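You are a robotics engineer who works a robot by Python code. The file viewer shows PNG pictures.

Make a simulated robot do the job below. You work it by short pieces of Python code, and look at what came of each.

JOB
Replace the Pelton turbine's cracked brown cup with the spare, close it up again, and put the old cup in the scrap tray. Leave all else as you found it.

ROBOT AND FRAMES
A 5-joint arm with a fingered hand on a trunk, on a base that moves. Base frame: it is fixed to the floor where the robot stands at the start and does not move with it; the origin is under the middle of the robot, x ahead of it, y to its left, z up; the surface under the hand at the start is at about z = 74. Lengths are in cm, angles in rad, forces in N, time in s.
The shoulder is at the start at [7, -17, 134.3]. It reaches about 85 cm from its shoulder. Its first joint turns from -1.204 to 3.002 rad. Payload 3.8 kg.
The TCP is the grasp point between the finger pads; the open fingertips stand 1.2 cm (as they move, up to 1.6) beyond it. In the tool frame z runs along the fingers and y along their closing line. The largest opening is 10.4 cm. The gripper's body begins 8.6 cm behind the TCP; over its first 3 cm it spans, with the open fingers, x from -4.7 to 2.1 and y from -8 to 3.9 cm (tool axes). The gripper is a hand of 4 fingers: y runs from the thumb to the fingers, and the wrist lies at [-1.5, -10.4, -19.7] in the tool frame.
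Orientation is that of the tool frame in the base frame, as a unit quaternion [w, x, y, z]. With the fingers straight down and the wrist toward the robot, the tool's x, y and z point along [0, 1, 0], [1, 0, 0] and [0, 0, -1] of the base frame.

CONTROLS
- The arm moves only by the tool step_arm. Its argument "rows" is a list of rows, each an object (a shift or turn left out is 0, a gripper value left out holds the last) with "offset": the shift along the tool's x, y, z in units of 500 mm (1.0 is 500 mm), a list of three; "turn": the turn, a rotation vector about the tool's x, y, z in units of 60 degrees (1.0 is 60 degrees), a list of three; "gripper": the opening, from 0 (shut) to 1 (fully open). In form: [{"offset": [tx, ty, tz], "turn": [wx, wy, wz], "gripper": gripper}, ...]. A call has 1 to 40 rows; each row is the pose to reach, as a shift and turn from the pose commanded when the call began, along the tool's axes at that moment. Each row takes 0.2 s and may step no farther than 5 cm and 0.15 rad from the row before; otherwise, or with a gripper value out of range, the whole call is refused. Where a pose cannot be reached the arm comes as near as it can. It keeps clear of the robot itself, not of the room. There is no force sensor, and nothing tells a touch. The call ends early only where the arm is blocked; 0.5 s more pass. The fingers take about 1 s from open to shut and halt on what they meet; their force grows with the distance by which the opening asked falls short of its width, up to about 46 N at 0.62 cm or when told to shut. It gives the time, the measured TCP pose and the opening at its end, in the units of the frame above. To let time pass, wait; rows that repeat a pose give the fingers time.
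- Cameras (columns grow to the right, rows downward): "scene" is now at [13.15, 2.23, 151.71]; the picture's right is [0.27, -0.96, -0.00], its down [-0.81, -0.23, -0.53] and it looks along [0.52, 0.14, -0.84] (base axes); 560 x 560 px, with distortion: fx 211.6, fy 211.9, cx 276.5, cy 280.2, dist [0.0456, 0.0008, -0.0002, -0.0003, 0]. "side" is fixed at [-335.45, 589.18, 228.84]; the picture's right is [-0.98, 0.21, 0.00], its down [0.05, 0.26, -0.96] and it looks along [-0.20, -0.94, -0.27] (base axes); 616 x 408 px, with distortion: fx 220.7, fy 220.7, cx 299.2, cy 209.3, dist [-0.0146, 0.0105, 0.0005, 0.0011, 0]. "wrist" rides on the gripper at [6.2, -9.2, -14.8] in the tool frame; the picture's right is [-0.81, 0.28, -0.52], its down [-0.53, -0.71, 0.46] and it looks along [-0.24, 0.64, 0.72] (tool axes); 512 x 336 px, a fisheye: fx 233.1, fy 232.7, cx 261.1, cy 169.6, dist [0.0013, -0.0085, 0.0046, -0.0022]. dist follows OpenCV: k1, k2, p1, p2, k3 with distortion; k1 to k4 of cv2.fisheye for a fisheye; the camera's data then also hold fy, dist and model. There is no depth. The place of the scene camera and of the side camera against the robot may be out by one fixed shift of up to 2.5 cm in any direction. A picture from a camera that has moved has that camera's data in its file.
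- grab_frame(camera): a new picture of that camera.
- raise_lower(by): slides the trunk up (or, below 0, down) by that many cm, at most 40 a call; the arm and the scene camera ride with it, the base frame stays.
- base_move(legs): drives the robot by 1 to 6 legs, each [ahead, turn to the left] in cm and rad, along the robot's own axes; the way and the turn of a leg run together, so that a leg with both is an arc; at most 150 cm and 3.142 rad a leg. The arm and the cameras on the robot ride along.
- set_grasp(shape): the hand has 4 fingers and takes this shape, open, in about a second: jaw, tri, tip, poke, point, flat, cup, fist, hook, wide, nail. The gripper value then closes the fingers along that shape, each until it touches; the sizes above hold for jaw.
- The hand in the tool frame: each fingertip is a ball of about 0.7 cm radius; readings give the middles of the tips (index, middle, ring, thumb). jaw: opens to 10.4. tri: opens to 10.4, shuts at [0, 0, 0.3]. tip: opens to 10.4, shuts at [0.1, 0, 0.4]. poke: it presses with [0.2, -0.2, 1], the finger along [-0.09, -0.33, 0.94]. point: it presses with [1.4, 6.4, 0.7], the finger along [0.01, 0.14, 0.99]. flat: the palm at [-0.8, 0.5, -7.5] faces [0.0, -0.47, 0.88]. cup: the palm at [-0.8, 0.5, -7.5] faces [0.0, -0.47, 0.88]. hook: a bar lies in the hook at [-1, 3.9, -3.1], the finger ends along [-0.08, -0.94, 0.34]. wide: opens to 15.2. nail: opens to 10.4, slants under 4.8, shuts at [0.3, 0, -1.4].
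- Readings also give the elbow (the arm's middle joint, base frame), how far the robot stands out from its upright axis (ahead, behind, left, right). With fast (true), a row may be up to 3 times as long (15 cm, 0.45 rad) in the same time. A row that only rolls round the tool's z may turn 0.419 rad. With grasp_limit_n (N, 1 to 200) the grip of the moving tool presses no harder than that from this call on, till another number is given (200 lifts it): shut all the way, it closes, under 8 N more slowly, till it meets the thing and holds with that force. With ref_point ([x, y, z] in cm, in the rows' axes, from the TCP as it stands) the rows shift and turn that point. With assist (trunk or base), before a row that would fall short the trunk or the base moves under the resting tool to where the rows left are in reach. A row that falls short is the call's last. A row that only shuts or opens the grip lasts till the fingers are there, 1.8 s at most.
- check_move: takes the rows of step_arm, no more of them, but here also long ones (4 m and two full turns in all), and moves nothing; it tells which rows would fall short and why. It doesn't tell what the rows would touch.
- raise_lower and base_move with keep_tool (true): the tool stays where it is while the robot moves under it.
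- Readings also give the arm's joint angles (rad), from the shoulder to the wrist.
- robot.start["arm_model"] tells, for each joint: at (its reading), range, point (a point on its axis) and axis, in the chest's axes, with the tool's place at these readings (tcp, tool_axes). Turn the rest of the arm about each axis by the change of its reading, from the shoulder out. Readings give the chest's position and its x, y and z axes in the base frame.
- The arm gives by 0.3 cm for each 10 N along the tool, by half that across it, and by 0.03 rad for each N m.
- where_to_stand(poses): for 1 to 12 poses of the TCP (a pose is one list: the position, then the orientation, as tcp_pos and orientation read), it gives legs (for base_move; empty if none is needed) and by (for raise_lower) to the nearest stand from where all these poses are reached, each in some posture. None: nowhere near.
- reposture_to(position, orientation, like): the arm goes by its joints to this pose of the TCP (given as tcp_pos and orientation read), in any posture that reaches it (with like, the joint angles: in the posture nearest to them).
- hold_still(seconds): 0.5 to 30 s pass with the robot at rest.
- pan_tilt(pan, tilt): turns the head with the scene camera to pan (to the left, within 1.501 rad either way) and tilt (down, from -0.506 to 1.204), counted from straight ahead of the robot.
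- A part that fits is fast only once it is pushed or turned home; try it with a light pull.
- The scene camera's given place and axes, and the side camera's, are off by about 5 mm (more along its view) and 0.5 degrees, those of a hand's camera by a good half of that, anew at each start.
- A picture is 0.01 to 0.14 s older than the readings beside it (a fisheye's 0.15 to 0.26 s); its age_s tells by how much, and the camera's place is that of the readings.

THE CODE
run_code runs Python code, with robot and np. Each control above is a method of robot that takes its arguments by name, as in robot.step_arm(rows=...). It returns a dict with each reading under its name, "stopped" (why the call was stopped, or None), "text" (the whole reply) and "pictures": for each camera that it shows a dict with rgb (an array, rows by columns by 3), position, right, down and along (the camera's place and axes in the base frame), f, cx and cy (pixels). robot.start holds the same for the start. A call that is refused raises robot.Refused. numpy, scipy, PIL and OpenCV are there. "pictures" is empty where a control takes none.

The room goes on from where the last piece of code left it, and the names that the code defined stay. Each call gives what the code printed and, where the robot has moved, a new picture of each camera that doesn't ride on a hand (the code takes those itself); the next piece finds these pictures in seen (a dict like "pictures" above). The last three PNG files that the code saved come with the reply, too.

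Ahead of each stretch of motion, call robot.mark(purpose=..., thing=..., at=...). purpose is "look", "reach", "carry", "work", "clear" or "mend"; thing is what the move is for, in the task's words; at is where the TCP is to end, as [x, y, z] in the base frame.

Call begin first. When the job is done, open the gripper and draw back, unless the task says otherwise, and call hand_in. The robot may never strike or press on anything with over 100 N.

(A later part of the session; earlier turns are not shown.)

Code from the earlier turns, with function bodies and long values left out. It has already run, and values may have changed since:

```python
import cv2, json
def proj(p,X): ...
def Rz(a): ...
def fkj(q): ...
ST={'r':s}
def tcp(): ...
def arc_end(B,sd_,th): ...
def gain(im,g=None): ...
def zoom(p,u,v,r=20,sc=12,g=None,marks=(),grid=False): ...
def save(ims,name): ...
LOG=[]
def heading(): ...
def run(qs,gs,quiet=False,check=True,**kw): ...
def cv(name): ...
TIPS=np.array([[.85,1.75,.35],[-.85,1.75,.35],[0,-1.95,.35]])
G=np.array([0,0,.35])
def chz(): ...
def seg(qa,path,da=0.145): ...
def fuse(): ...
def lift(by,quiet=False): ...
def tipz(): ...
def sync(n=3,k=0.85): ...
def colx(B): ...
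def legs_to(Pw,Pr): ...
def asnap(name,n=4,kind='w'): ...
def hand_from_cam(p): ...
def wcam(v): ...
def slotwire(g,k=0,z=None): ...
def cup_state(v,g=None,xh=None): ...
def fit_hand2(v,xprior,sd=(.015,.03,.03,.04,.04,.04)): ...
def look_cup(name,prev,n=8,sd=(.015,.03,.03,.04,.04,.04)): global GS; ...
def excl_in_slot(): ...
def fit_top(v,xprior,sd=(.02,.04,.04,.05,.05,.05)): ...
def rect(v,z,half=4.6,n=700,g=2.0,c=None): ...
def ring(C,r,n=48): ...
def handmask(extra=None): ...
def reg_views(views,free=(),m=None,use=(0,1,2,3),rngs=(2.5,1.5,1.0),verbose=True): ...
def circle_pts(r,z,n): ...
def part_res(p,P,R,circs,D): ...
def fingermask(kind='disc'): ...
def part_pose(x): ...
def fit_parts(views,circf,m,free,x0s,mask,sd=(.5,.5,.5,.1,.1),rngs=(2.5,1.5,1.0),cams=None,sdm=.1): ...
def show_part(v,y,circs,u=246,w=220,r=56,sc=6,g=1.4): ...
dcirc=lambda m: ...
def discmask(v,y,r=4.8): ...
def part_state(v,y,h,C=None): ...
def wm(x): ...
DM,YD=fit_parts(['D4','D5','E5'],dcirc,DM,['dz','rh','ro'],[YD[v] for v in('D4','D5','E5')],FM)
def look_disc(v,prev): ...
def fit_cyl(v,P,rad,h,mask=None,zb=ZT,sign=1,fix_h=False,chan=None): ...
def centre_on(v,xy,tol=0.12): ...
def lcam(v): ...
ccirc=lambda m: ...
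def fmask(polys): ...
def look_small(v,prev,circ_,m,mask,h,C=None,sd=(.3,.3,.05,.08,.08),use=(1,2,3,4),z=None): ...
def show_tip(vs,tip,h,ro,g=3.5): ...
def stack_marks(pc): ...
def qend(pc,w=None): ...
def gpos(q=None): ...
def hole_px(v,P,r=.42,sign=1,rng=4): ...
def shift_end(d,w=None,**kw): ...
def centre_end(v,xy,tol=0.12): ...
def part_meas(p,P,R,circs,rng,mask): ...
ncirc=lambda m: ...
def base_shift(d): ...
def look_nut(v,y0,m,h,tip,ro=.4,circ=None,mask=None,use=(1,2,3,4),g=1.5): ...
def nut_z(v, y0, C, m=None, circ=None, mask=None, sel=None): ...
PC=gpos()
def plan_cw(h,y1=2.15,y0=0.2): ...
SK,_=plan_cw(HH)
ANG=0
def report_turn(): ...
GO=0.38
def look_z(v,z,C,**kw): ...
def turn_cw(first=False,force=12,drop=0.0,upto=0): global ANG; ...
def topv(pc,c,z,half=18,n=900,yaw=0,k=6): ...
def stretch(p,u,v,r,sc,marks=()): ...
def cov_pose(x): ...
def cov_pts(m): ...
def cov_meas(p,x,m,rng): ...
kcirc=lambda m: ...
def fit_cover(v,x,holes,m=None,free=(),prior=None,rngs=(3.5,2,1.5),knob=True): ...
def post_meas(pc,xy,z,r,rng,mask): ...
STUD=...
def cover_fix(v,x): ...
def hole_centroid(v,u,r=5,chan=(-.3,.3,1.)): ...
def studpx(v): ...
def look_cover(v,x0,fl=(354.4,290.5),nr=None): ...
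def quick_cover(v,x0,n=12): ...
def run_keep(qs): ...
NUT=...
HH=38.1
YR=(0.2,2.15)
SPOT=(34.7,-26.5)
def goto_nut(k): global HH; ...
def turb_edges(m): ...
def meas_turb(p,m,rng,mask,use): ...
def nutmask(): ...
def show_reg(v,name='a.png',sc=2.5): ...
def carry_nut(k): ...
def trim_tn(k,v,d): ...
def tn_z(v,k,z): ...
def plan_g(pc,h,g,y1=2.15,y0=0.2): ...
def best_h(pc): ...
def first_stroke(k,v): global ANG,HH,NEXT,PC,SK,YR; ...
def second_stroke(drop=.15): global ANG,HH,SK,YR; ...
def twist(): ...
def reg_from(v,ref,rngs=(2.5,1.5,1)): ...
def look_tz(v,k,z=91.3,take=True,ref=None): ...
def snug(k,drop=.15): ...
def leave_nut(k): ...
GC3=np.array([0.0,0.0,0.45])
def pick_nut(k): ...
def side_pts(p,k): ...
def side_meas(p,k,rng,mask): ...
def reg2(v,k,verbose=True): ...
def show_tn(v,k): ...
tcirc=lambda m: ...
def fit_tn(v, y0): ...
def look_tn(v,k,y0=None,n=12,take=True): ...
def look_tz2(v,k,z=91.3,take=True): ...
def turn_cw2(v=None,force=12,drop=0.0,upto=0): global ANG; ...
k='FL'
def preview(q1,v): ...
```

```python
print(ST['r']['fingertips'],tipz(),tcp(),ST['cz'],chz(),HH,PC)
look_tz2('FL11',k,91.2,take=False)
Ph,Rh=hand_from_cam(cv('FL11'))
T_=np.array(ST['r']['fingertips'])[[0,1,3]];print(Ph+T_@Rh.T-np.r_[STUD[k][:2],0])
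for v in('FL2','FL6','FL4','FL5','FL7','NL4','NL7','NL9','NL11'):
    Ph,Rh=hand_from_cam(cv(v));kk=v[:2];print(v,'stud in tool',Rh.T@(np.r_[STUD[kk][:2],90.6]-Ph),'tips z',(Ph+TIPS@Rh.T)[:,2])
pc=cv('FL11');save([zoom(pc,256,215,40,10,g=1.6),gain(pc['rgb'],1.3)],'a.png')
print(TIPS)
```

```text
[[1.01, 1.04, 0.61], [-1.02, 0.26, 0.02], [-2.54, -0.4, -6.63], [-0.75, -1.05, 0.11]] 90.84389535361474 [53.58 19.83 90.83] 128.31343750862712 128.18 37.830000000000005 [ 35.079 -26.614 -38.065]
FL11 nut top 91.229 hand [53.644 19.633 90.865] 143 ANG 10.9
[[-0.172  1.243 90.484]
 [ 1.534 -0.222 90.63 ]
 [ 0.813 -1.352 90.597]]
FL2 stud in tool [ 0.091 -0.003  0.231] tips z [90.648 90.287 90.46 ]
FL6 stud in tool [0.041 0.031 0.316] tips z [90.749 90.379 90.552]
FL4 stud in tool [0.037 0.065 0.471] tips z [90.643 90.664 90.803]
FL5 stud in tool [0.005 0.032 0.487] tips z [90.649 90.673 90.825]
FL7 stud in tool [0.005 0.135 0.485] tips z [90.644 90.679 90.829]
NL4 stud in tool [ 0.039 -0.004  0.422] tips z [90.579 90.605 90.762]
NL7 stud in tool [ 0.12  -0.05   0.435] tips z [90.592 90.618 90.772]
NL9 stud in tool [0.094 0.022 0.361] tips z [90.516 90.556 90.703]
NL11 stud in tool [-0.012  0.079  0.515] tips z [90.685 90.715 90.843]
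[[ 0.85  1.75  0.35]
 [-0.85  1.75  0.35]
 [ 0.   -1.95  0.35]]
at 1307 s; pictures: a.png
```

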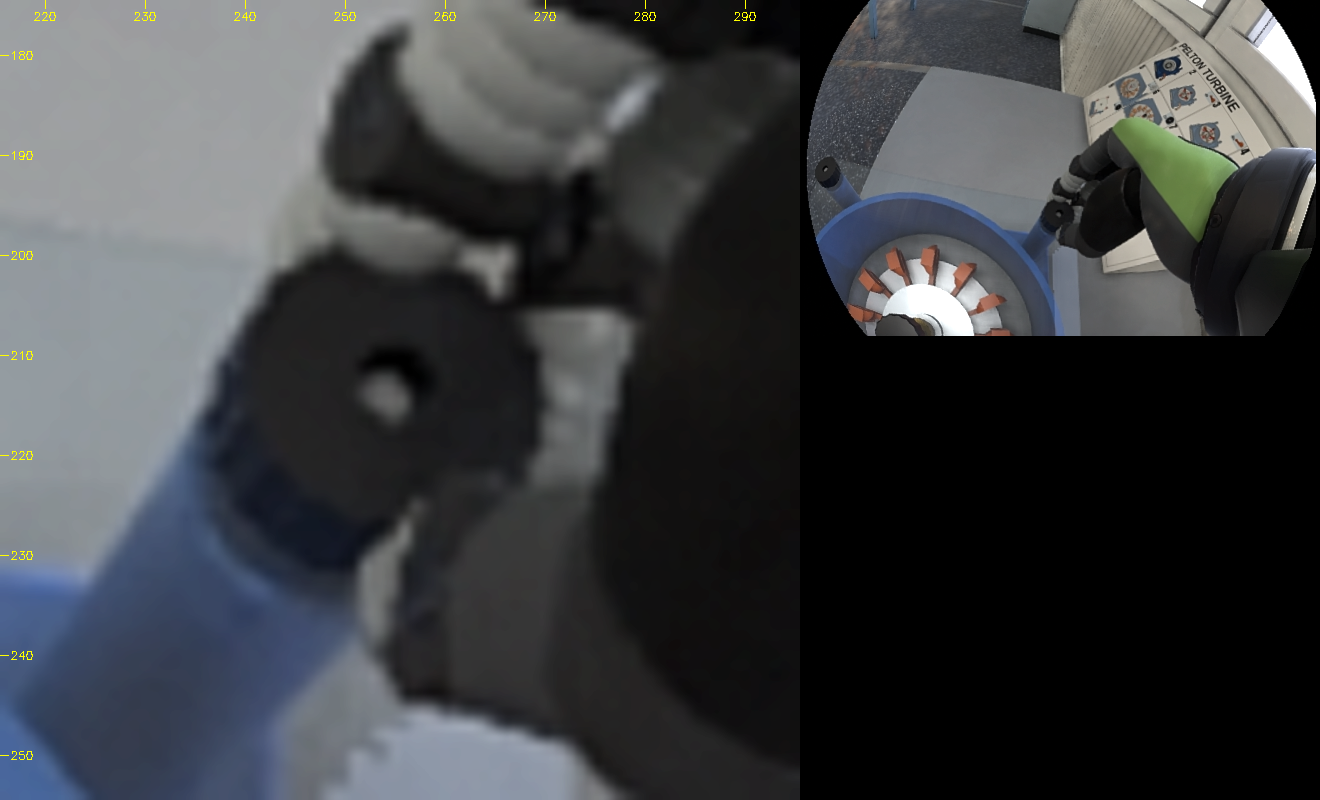

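```python
for i in range(0,32,3):
    p_,r_,_=fkj(SK[i]);print(i,np.round(r_[:2,2],2),np.round((p_+TIPS@r_.T)[:,2]+HH,2),np.round(p_+r_@G-[PC[0],PC[1],-HH],2))
def turn_cw3(v=None,force=12,drop=0.0,upto=0):
    global ANG
    b=seg(ST['q'],[q_ for q_ in SK[3:] if q_[4]<ST['q'][4]-.01]);run([ST['q']]+b,[GO]*(1+len(b)),quiet=True,check=False)
    if drop: lift(-drop,True)
    if v: asnap(v,6)
    run([ST['q']],[0],quiet=True,check=False,grasp_limit_n=force);print('grip',ST['r']['gripper_width'],np.array(ST['r']['fingertips'])[[0,1,3]].tolist())
    path=SK[::-1][1:len(SK)-upto]
    f=seg(ST['q'],path);run(f,[0]*len(f),quiet=True,check=False,grasp_limit_n=force)
    if v:
        look_tz2(v,k,91.25,take=False);Ph,Rh=hand_from_cam(cv(v));print('   stud in tool',Rh.T@(np.r_[STUD[k][:2],90.6]-Ph))
    ANG+=(YR[1]-YR[0])*(len(path)/31);report_turn()
turn_cw3('FL12',upto=6);asnap('FL13',8)
save([zoom(cv(v),258,217,22,9,g=2.5) for v in('FL7','FL12','FL13')],'a.png')
```

```text
0 [-0.04  0.2 ] [ 0.2  -0.16  0.02] [-0.   -0.    0.02]
3 [-0.05  0.12] [ 0.13 -0.1   0.01] [-0.   -0.    0.01]
6 [-0.03  0.06] [ 0.07 -0.04  0.  ] [-0.   -0.    0.01]
9 [-0.  0.] [ 0.01 -0.    0.  ] [-0. -0.  0.]
12 [ 0.02 -0.01] [-0.01  0.03  0.01] [-0.   -0.    0.01]
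15 [ 0.07 -0.04] [-0.06  0.08  0.04] [-0.   -0.    0.03]
18 [ 0.12 -0.05] [-0.12  0.1   0.08] [-0.   -0.    0.03]
21 [ 0.15 -0.05] [-0.16  0.1   0.13] [-0.   -0.    0.04]
24 [ 0.16 -0.04] [-0.19  0.07  0.18] [-0.   -0.    0.05]
27 [ 0.12 -0.04] [-0.17  0.01  0.21] [-0.   -0.    0.06]
30 [ 0.06 -0.04] [-0.09 -0.04  0.17] [-0.   -0.    0.04]
grip 1.91 [[0.87, 1.39, 0.49], [-0.74, 1.49, 0.43], [-0.03, -1.87, 0.27]]
FL12 nut top 91.246 hand [53.151 19.712 91.116] 276 ANG 10.9
   stud in tool [-0.038  0.038  0.516]
turned 12.5 dev [-0.049  0.147  0.008] drot [ 0.006  0.003 -0.003] w 0.96 [[0.86, 0.82], [-1.04, 1.0], [-0.07, -1.53]] twist -0.01
at 1317 s; pictures: scene, side, a.png
```

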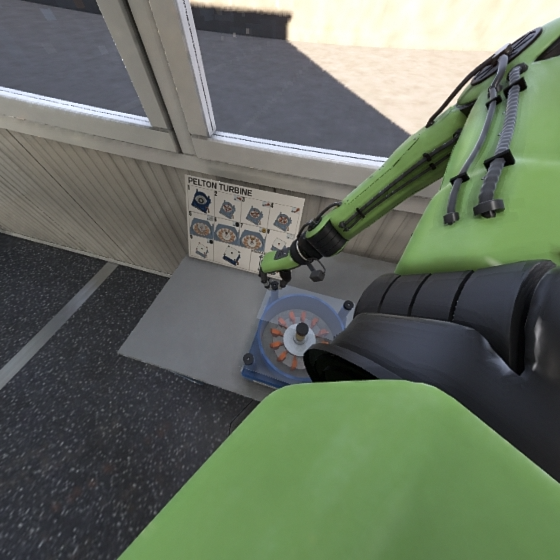

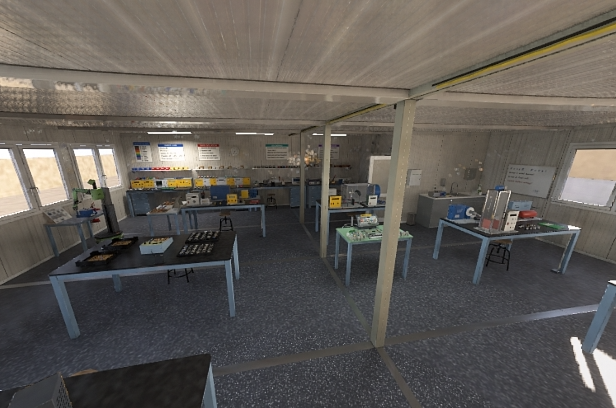

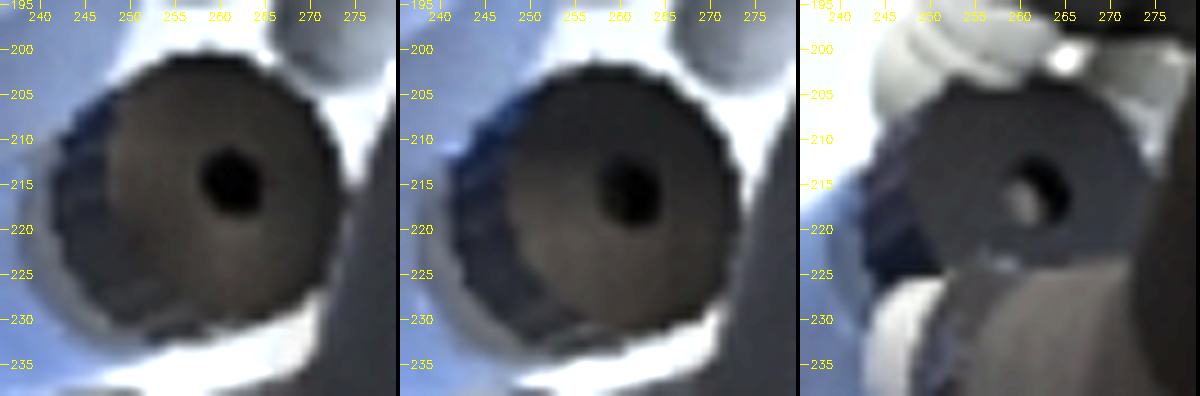

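```python
def unwarp(v,kk,z,r=1.6,n=200,g=3):
    pc=cv(v);xs=np.linspace(-r,r,n);X,Y=np.meshgrid(xs,xs);P=np.c_[STUD[kk][0]+X.ravel(),STUD[kk][1]-Y.ravel(),np.full(n*n,z)];uv=proj(pc,P).astype(np.float32)
    im=cv2.remap(np.clip(pc['rgb'].astype(np.float32),0,255),uv[:,0].reshape(n,n),uv[:,1].reshape(n,n),cv2.INTER_CUBIC)
    im=np.clip(im*g,0,255).astype(np.uint8);cv2.putText(im,v,(3,14),0,.5,(255,0,0));cv2.circle(im,(n//2,n//2),2,(0,255,0));return im
reg2('FL3',k);look_tz2('FL13',k,91.2,take=False)
row1=np.hstack([unwarp(v,'FL',z) for v,z in(('FL3',91.34),('FL4',91.3),('FL5',91.28),('FL7',91.24),('FL12',91.24),('FL13',91.22))])
row2=np.hstack([unwarp(v,'NL',z) for v,z in(('NL2',91.22),('NL4',91.28),('NL7',91.18),('NL9',91.03),('NL11',91.05),('NL12',91.07))])
save([np.vstack([row1,row2])],'a.png')
```

```text
FL3 [ 0.018 -0.001 -0.01  -0.065 -0.556  0.234] score 28 [11, 15, 38, 17, 7] sides [(5, 0.17), (2, 0.43)]
FL13 nut top 91.155 hand [53.121 19.747 90.915] 199 ANG 12.5
at 1317 s; pictures: a.png
```

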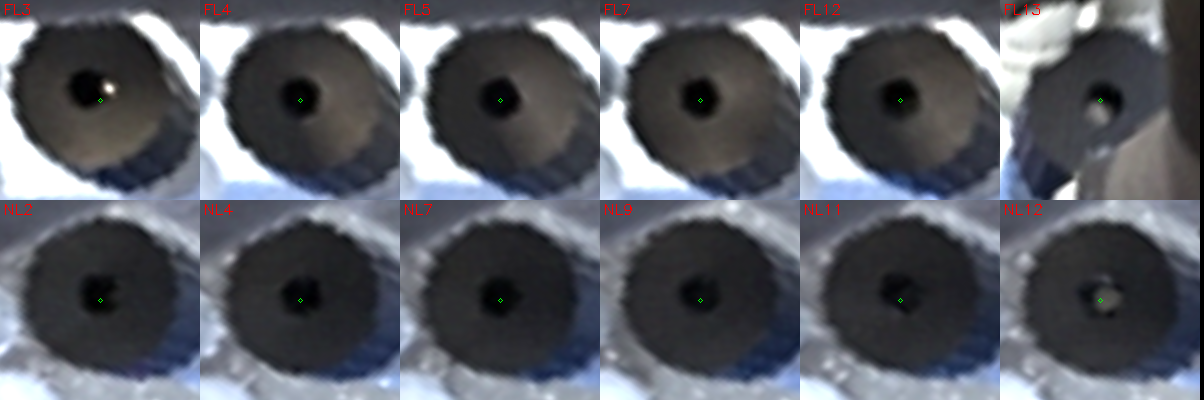

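```python
for i in range(3):
    turn_cw3('FL%d'%(14+i),upto=4)
    if twist()>.09: break
look_tz2('FL17',k,91.15)
save([zoom(cv(v),258,217,22,9,g=2.5) for v in('FL13','FL%d'%(14+i),'FL17')],'a.png')
```

```text
grip 1.76 [[0.92, 1.49, 0.42], [-0.91, 1.58, 0.55], [-0.04, -1.79, 0.28]]
FL14 nut top 91.181 hand [53.274 19.795 91.129] 263 ANG 12.5
   stud in tool [0.045 0.168 0.521]
turned 14.2 dev [-0.045  0.181  0.056] drot [-0.004  0.002  0.003] w 1.28 [[0.75, 1.13], [-1.01, 0.88], [-0.16, -1.59]] twist 0.01
grip 1.72 [[0.84, 1.52, 0.41], [-0.98, 1.35, 0.39], [0.01, -1.91, 0.28]]
FL15 nut top 91.201 hand [53.107 19.755 91.193] 270 ANG 14.2
   stud in tool [0.012 0.004 0.594]
turned 15.9 dev [0.425 0.211 0.046] drot [ 0.002  0.    -0.003] w 0.88 [[0.9, 1.03], [-0.89, 0.71], [-0.51, -1.34]] twist 0.23
FL17 nut top 91.084 hand [53.558 19.818 90.856] 170 ANG 15.9
at 1334 s; pictures: scene, side, a.png
```

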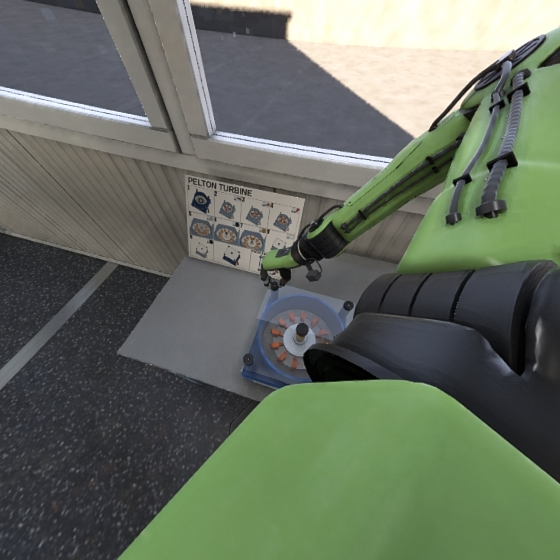

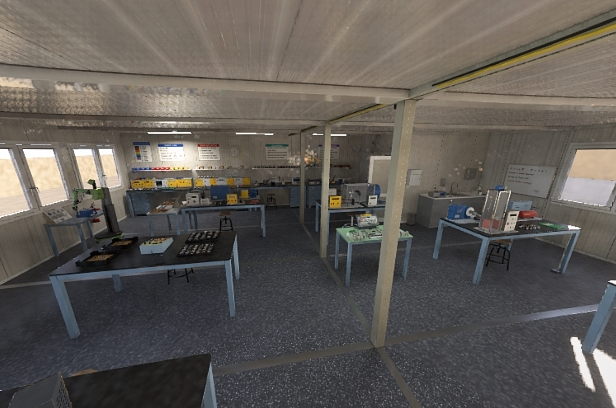

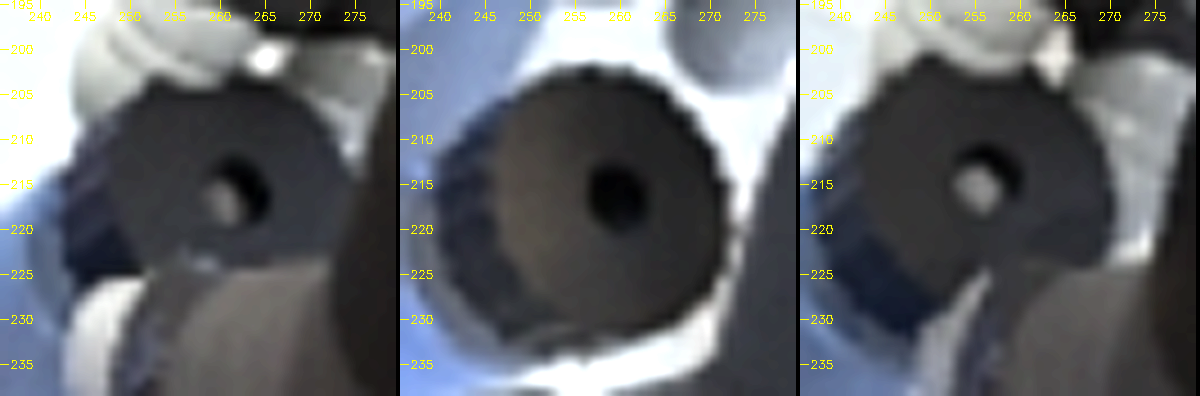

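```python
def turn_cw3(v=None,force=12,drop=0.0,upto=0,gc=0.135):
    global ANG
    b=seg(ST['q'],[q_ for q_ in SK[3:] if q_[4]<ST['q'][4]-.01]);run([ST['q']]+b,[GO]*(1+len(b)),quiet=True,check=False)
    if drop: lift(-drop,True)
    if v: asnap(v,6)
    path=SK[::-1][1:len(SK)-upto]
    f=seg(ST['q'],path);run([ST['q']]+f,[gc]*(1+len(f)),quiet=True,check=False,grasp_limit_n=force)
    if v:
        look_tz2(v,k,91.2,take=False);Ph,Rh=hand_from_cam(cv(v));print('   stud in tool',Rh.T@(np.r_[STUD[k][:2],90.6]-Ph))
    ANG+=(YR[1]-YR[0])*(len(path)/31);report_turn()
for i in range(2):
    turn_cw3('FL%d'%(18+i),upto=2)
    if twist()>.09: break
look_tz2('FL20',k,91.15)
save([zoom(cv(v),258,217,22,9,g=2.5) for v in('FL17','FL%d'%(18+i),'FL20')],'a.png')
```

```text
FL18 nut top 91.130 hand [53.142 19.719 91.143] 275 ANG 15.9
   stud in tool [-0.023  0.034  0.543]
turned 17.7 dev [-0.051  0.119  0.025] drot [-0.001  0.001 -0.004] w 1.52 [[0.79, 1.06], [-1.01, 1.11], [-0.15, -1.44]] twist 0.02
FL19 nut top 91.118 hand [53.107 19.791 91.209] 271 ANG 17.7
   stud in tool [0.047 0.002 0.608]
turned 19.5 dev [-0.091  0.359  0.165] drot [ 0.006  0.009 -0.001] w 1.36 [[0.82, 1.08], [-0.87, 1.11], [-0.08, -1.72]] twist 0.02
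FL20 nut top 91.099 hand [53.12  19.752 90.999] 152 ANG 19.5
at 1351 s; pictures: scene, side, a.png
```

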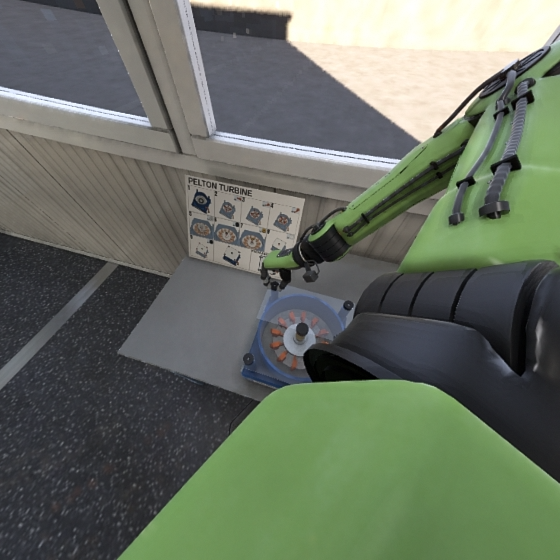

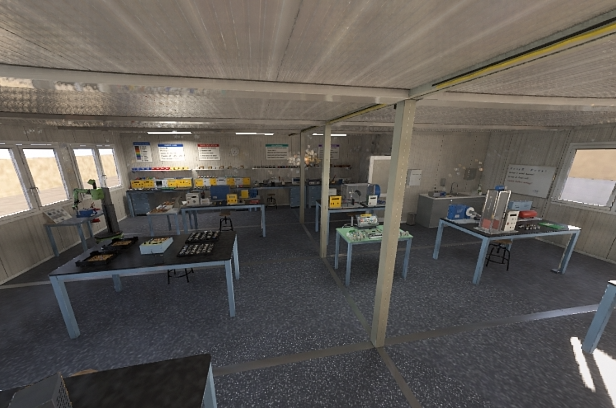

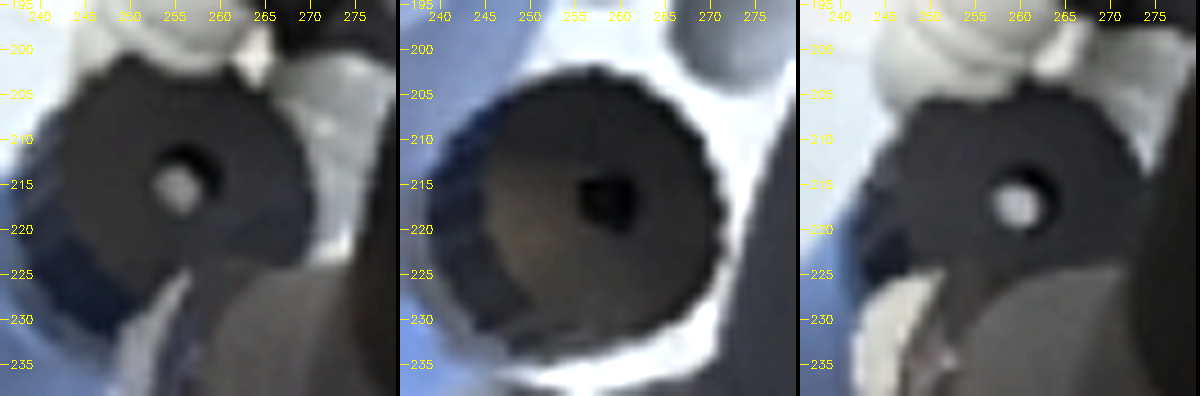

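```python
for i in range(2):
    turn_cw3('FL%d'%(21+i),upto=4,force=20,gc=.11,drop=.1 if i==0 else 0)
    if twist()>.07: break
look_tz2('FL23',k,91.1)
save([zoom(cv(v),258,217,22,9,g=2.5) for v in('FL20','FL%d'%(21+i),'FL23')],'a.png')
```

```text
FL21 nut top 91.046 hand [53.207 19.76  91.089] 264 ANG 19.5
   stud in tool [0.009 0.098 0.485]
turned 21.2 dev [-0.245  0.08   0.187] drot [0.002 0.002 0.007] w 0.94 [[0.92, 1.04], [-0.87, 1.14], [-0.12, -1.54]] twist 0.06
FL22 nut top 91.104 hand [53.178 19.738 91.112] 277 ANG 21.2
   stud in tool [-0.005  0.071  0.509]
turned 22.9 dev [0.435 0.521 0.377] drot [-0.002 -0.006  0.005] w 0.7 [[0.9, 1.08], [-0.86, 1.12], [-1.05, 0.05]] twist 0.79
FL23 nut top 91.013 hand [53.648 20.193 91.069] 161 ANG 22.9
at 1367 s; pictures: scene, side, a.png
```

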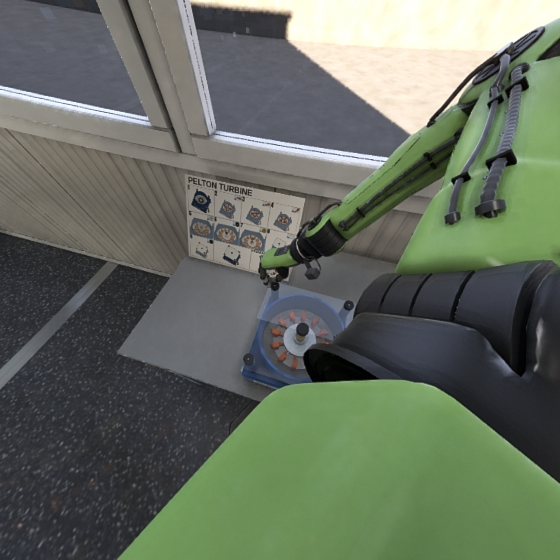

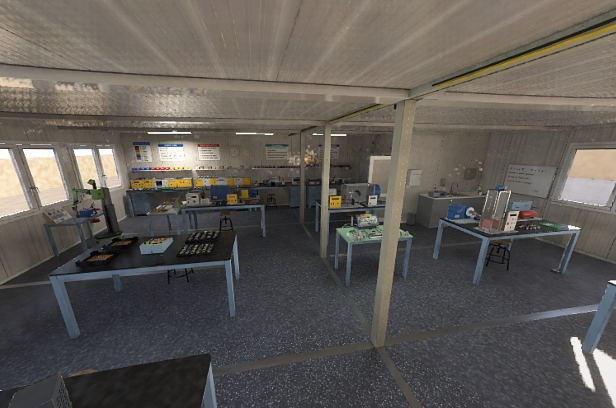

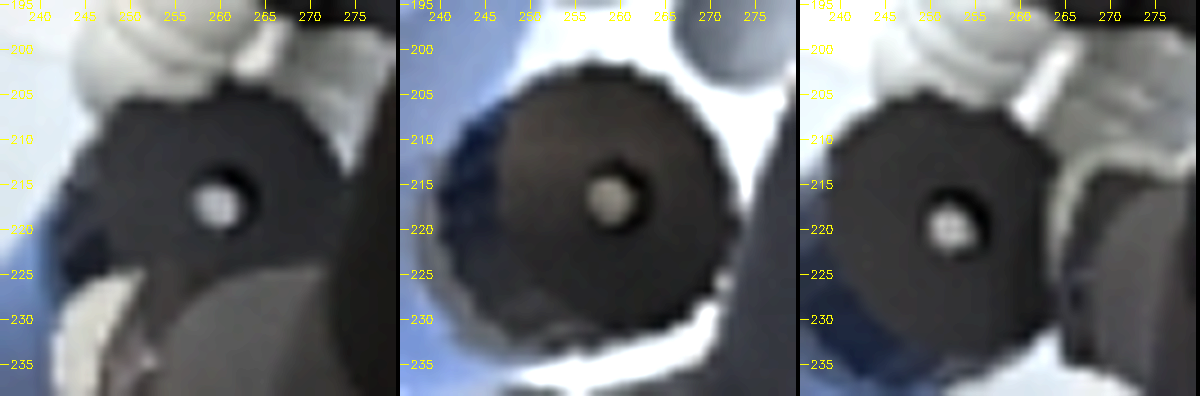

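```python
turn_cw3('FL24',force=24,upto=22,gc=0,drop=0)
look_tz2('FLs',k,91.1)
save([zoom(cv(v),258,217,22,9,g=2.5) for v in('FL22','FL24','FLs')],'a.png')
```

```text
FL24 nut top 91.065 hand [53.159 19.732 91.089] 263 ANG 22.9
   stud in tool [-0.014  0.048  0.487]
turned 23.5 dev [0.327 0.535 0.435] drot [ 0.006  0.006 -0.001] w 0.83 [[0.94, 1.29], [-0.93, 0.7], [-0.38, -1.15]] twist 0.18
FLs nut top 91.151 hand [53.347 19.826 91.158] 253 ANG 23.5
at 1374 s; pictures: scene, side, a.png
```

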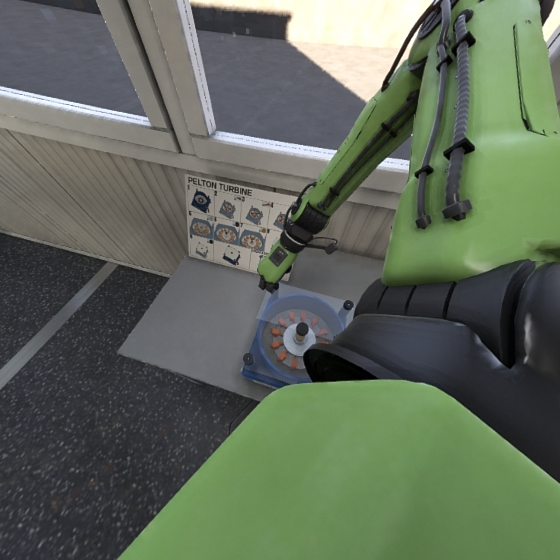

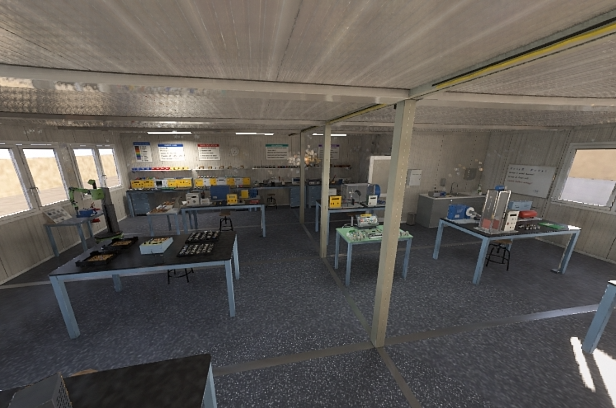

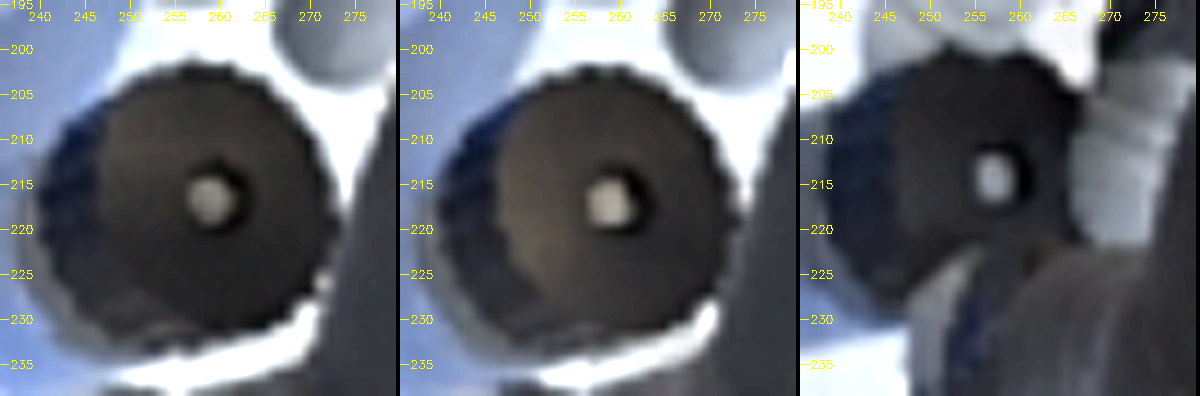

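```python
leave_nut(k);look_tz2('FLz',k,91.1,take=False);print([ (np.round(l[1]-l[0],3)) for l in LOG[-3:]])
sync(2)
B=fuse();legs,E=legs_to(NUT['NR'],SPOT);print(B,legs,E,colx(E))
Bc=B.copy()
for L in legs:
    for t in np.linspace(0,1,6):
        e=arc_end(Bc,L[0]*t,L[1]*t);print(np.round(e,2),'colx %.1f'%colx(e),'hand',np.round(e[:2]+Rz(e[2])[:2,:2]@gpos()[:2],1))
    Bc=e
print({k_:v_ for k_,v_ in ST['r'].items() if 'out' in k_ or 'stand' in k_})
pc=cv('FLz');uv=proj(pc,STUD[k])[0];save([zoom(pc,uv[0],uv[1],24,13,g=2.5),gain(pc['rgb'],1.3)],'a.png')
```

```text
lift t 1376.8 tcp [53.05 19.88 94.41] w 4.32 dq [ 0.005  0.002 -0.002  0.011  0.006] drot [0.003 0.006 0.003] chest [ 12.147   3.726 131.847] [12.22, 3.38, 131.84]
FLz nut top 91.109 hand [53.085 19.644 94.657] 305
FLz nut top 91.122 hand [53.073 19.667 94.627] 301 ANG 23.5
[array([ 0.016,  0.007, -0.008,  0.016,  0.015]), array([ 0.009,  0.   , -0.004,  0.02 ,  0.01 ]), array([ 0.005,  0.002, -0.002,  0.011,  0.006])]
sync 2 [ 0.006  0.001 -0.003  0.013  0.007]
[12.16   3.51   1.026] [[-33.52951855702153, -0.5319097636858651]] [-11.865 -19.31    0.494] -7.599293994186065
[12.16  3.51  1.03] colx 19.9 hand [53.1 19.8]
[ 8.38 -2.03  0.92] colx 15.5 hand [50.8  9.9]
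[ 4.04 -7.13  0.81] colx 10.6 hand [47.5  0.2]
[ -0.82 -11.75   0.71] colx 5.0 hand [43.1 -9.1]
[ -6.14 -15.82   0.6 ] colx -1.1 hand [ 37.9 -17.8]
[-11.86 -19.31   0.49] colx -7.6 hand [ 31.7 -26. ]
{'stands out': [39.6, 27.2, 30.9, 53.5]}
at 1377 s; pictures: scene, side, a.png
```

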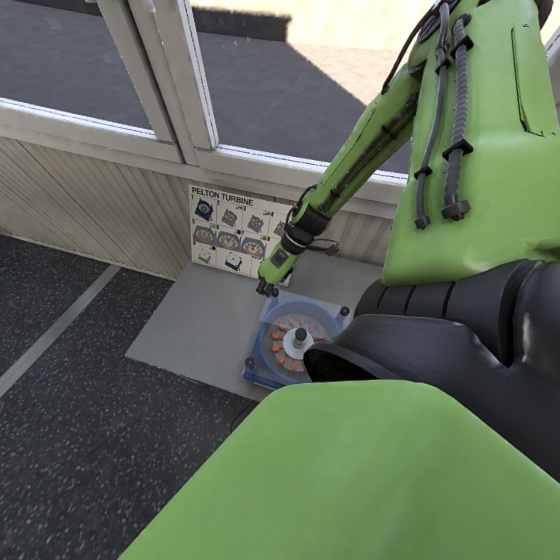

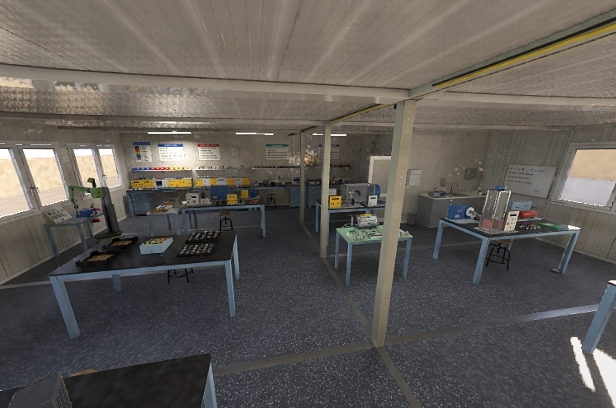

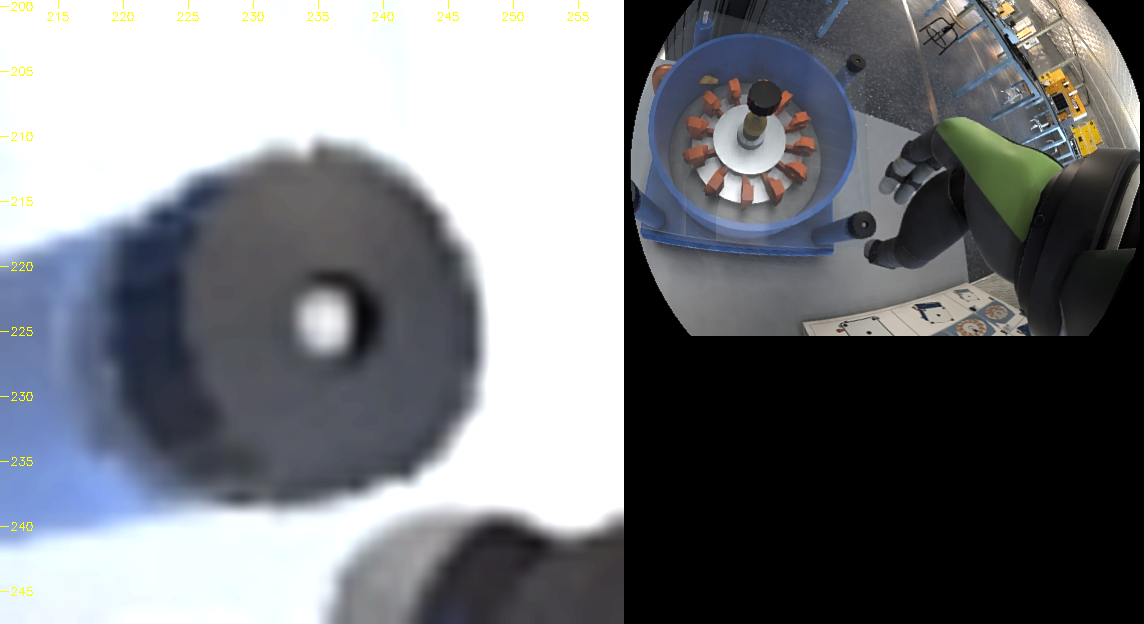

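```python
k='NR';goto_nut(k)
x=fit_cyl(k+'a',NUT[k],1.25,1.15,zb=NUT[k][2]-1.15,fix_h=True)
Ph,Rh=hand_from_cam(cv(k+'a'));d=np.array(x[:2])-(Ph+Rh@GC3)[:2];print(d,'robot frame',Rz(-heading())[:2,:2]@d,gpos())
pc_=gpos()[:2]+Rz(-heading())[:2,:2]@d;q1=qend(pc_,None);print(q1,fkj(q1)[1][:2,2],fkj(ST['q'])[1][:2,2])
```

```text
[[-33.52951855702153, -0.5319097636858651]] [-11.865 -19.31    0.494] -7.599293994186065
drive t 1379.4 tcp [ 31.53 -26.29  94.46] w 4.32 dq [-0.002 -0.001  0.    -0.002 -0.002] drot [-0.    -0.002 -0.   ] chest [-11.915 -19.365 131.66 ] [-11.95, -19.33, 131.68]
 t 1380.9 tcp [ 31.26 -26.58  93.94] w 4.32 dq [-0.    -0.002 -0.001  0.002 -0.002] drot [ 0.002 -0.001  0.001] chest [-11.799 -19.456 131.659] [-11.94, -19.3, 131.79]
lift t 1383.1 tcp [ 31.15 -26.35  79.45] w 4.32 dq [-0.002 -0.002 -0.001 -0.    -0.002] drot [0.001 0.001 0.001] chest [-11.909 -19.225 117.169] [-11.93, -19.2, 117.22]
NRa cyl [ 31.239 -26.326   1.237   1.15 ] 60
[-0.076  0.187] robot frame [0.02  0.201] [ 34.7   -26.5   -38.068]
[-1.104  2.51   1.895  0.59   0.482] [ 0.041 -0.044] [ 0.034 -0.035]
at 1383 s; pictures: scene, side, a.png
```

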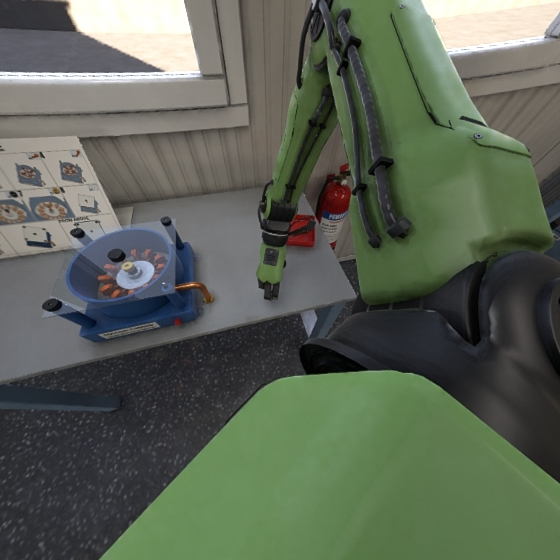

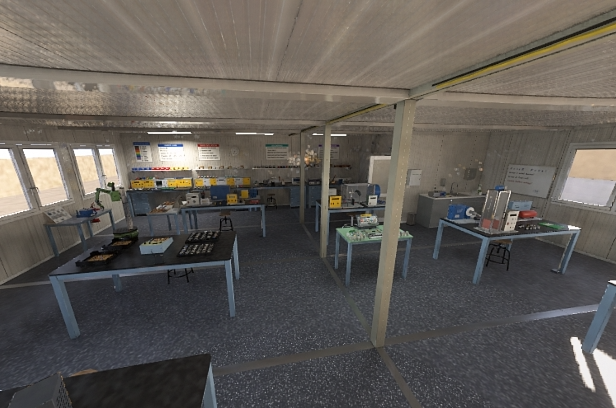

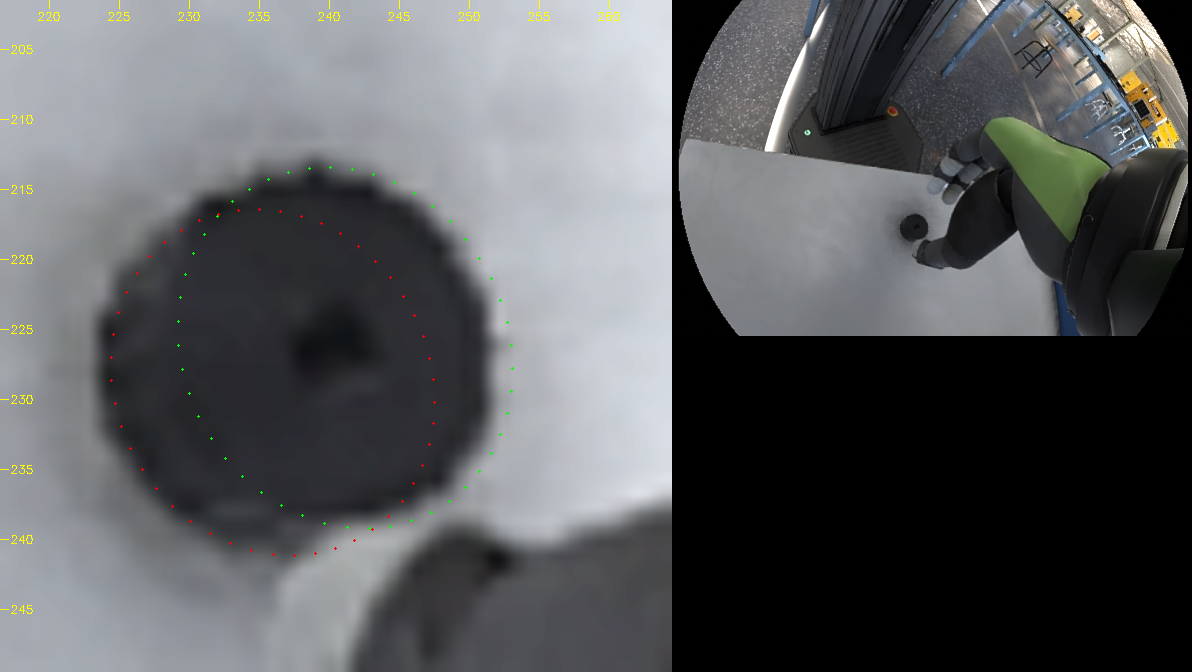

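```python
pick_nut(k)
p_,r_,_=fkj(ST['q']);g_=p_+r_@[YD[k+'c'][0],YD[k+'c'][1]-.03,.35];print(g_)
legs,E=legs_to(STUD[k][:2]-[.08,0],g_);print(legs,E,colx(E))
```

```text
NRa cyl [ 31.239 -26.326   1.237   1.15 ] 60
off [-0.076  0.187]
shift [-0.08  0.19] q [-1.104  2.51   1.895  0.59   0.482] tilt [ 0.041 -0.044]
 t 1384.1 tcp [ 31.12 -26.26  79.27] w 4.32 dq [-0.001 -0.002 -0.003  0.003 -0.004] drot [0.002 0.    0.001] chest [-11.859 -19.322 116.981] [-11.94, -19.27, 117.07]
lift t 1385.2 tcp [ 31.05 -26.2   75.42] w 4.23 dq [0.006 0.002 0.    0.009 0.001] drot [0.003 0.003 0.001] chest [-11.929 -19.261 113.131] [-11.88, -19.27, 112.8]
 t 1387.3 tcp [ 31.   -26.21  75.37] w 1.74 dq [ 0.004 -0.     0.002  0.005  0.001] drot [0.    0.004 0.   ] chest [-11.979 -19.271 113.081] [-11.9, -19.27, 112.8]
[[0.86, 1.47, 0.4], [-0.78, 1.35, 0.4], [-2.43, -0.68, -6.12], [0.06, -1.94, 0.28]] tipz 75.22099760516267
[ 0.05   0.03  -0.085 -0.059  0.01 ]
NRb [ 0.046 -0.192 -0.084 -0.059  0.01 ] sd [0.009 0.01  0.01  0.003 0.003] [23, 29] 0.21
NRc [-0.028 -0.01  -0.084 -0.051  0.01 ] sd [0.016 0.017 0.01  0.02  0.018] [14, 13] 0.23
[ 34.765 -26.319 -38.058]
[[4.163215608398835, 0.5279122383626914]] [ -8.909 -16.459   1.016] -1.2587526378033829
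at 1387 s; pictures: scene, side, c.png
```

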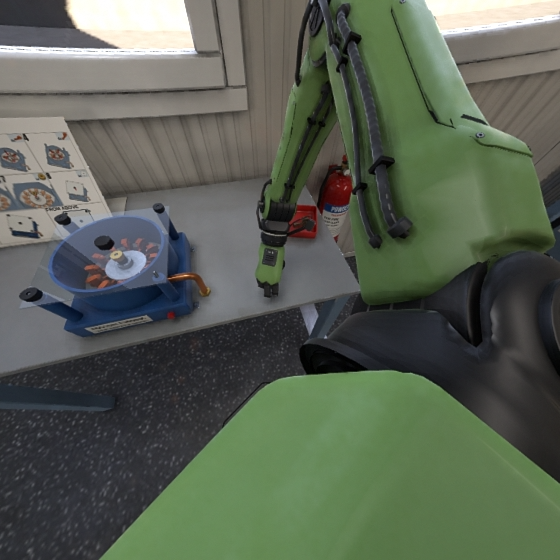

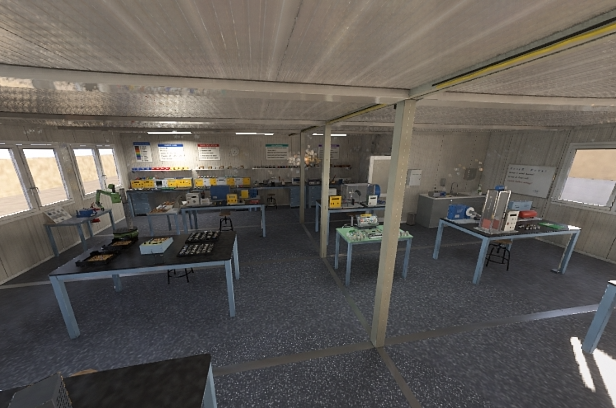

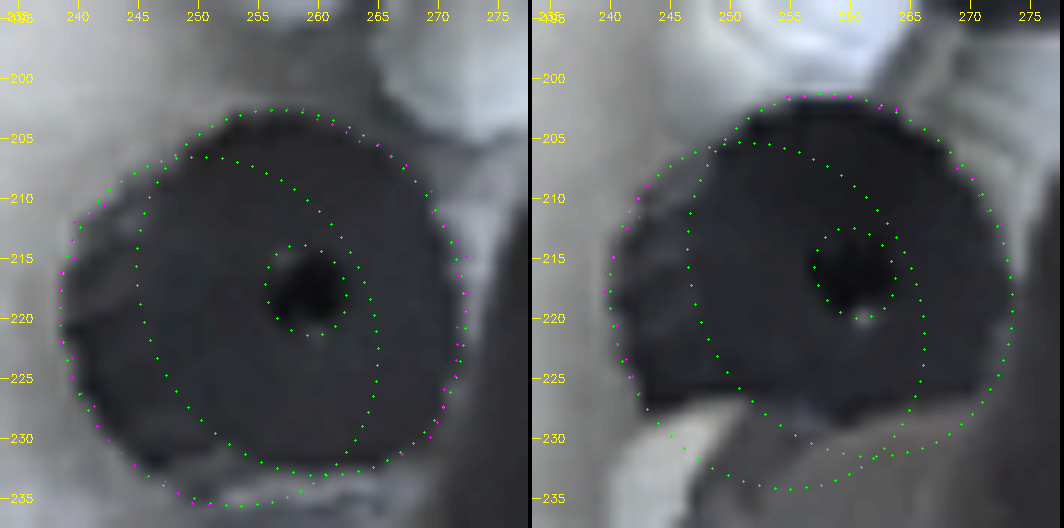

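```python
bot,ax,ab=carry_nut(k);preview(ST['q'],k+'d')
```

```text
lift t 1390.0 tcp [ 31.31 -26.27  93.47] w 1.67 dq [ 0.003 -0.    -0.001  0.002 -0.   ] drot [ 0.001 -0.002  0.001] chest [-11.669 -19.33  131.181] [-11.78, -19.36, 131.27]
[[4.158167474177021, 0.5280123069385444]] [ -8.908 -16.463   1.016] -1.2568599135672764
drive t 1392.3 tcp [31.81 -1.14 93.6 ] w 1.71 dq [ 0.001 -0.     0.    -0.    -0.   ] drot [ 0.002 -0.001  0.001] chest [ -8.905 -16.556 131.311] [-8.85, -16.56, 131.35]
NRd [-0.013 -0.098 -0.085 -0.061  0.012] sd [0.009 0.01  0.01  0.01  0.01 ] [14, 15, 20] 0.2
NRd [ 0.003  0.001 -0.006  0.009 -0.081 -0.04 ] score 100 [6, 26, 27, 34, 10] sides [(5, 0.01), (10, 0.01)]
NRd top [32.08  -1.02  93.667] bottom offset [ 0.222 -0.242] z 92.12 axis [ 0.002 -0.004]
hand [31.988 -1.032 93.576] tipz 93.64
PC [ 34.793 -26.364 -38.055] dq [-0.001  0.001  0.001 -0.003  0.001] upto 28 dmax 0.43 best [ 0.21 37.9   2.15] nut axis [0.001 0.001]
at 1393 s; pictures: scene, side, b.png, a.png
```

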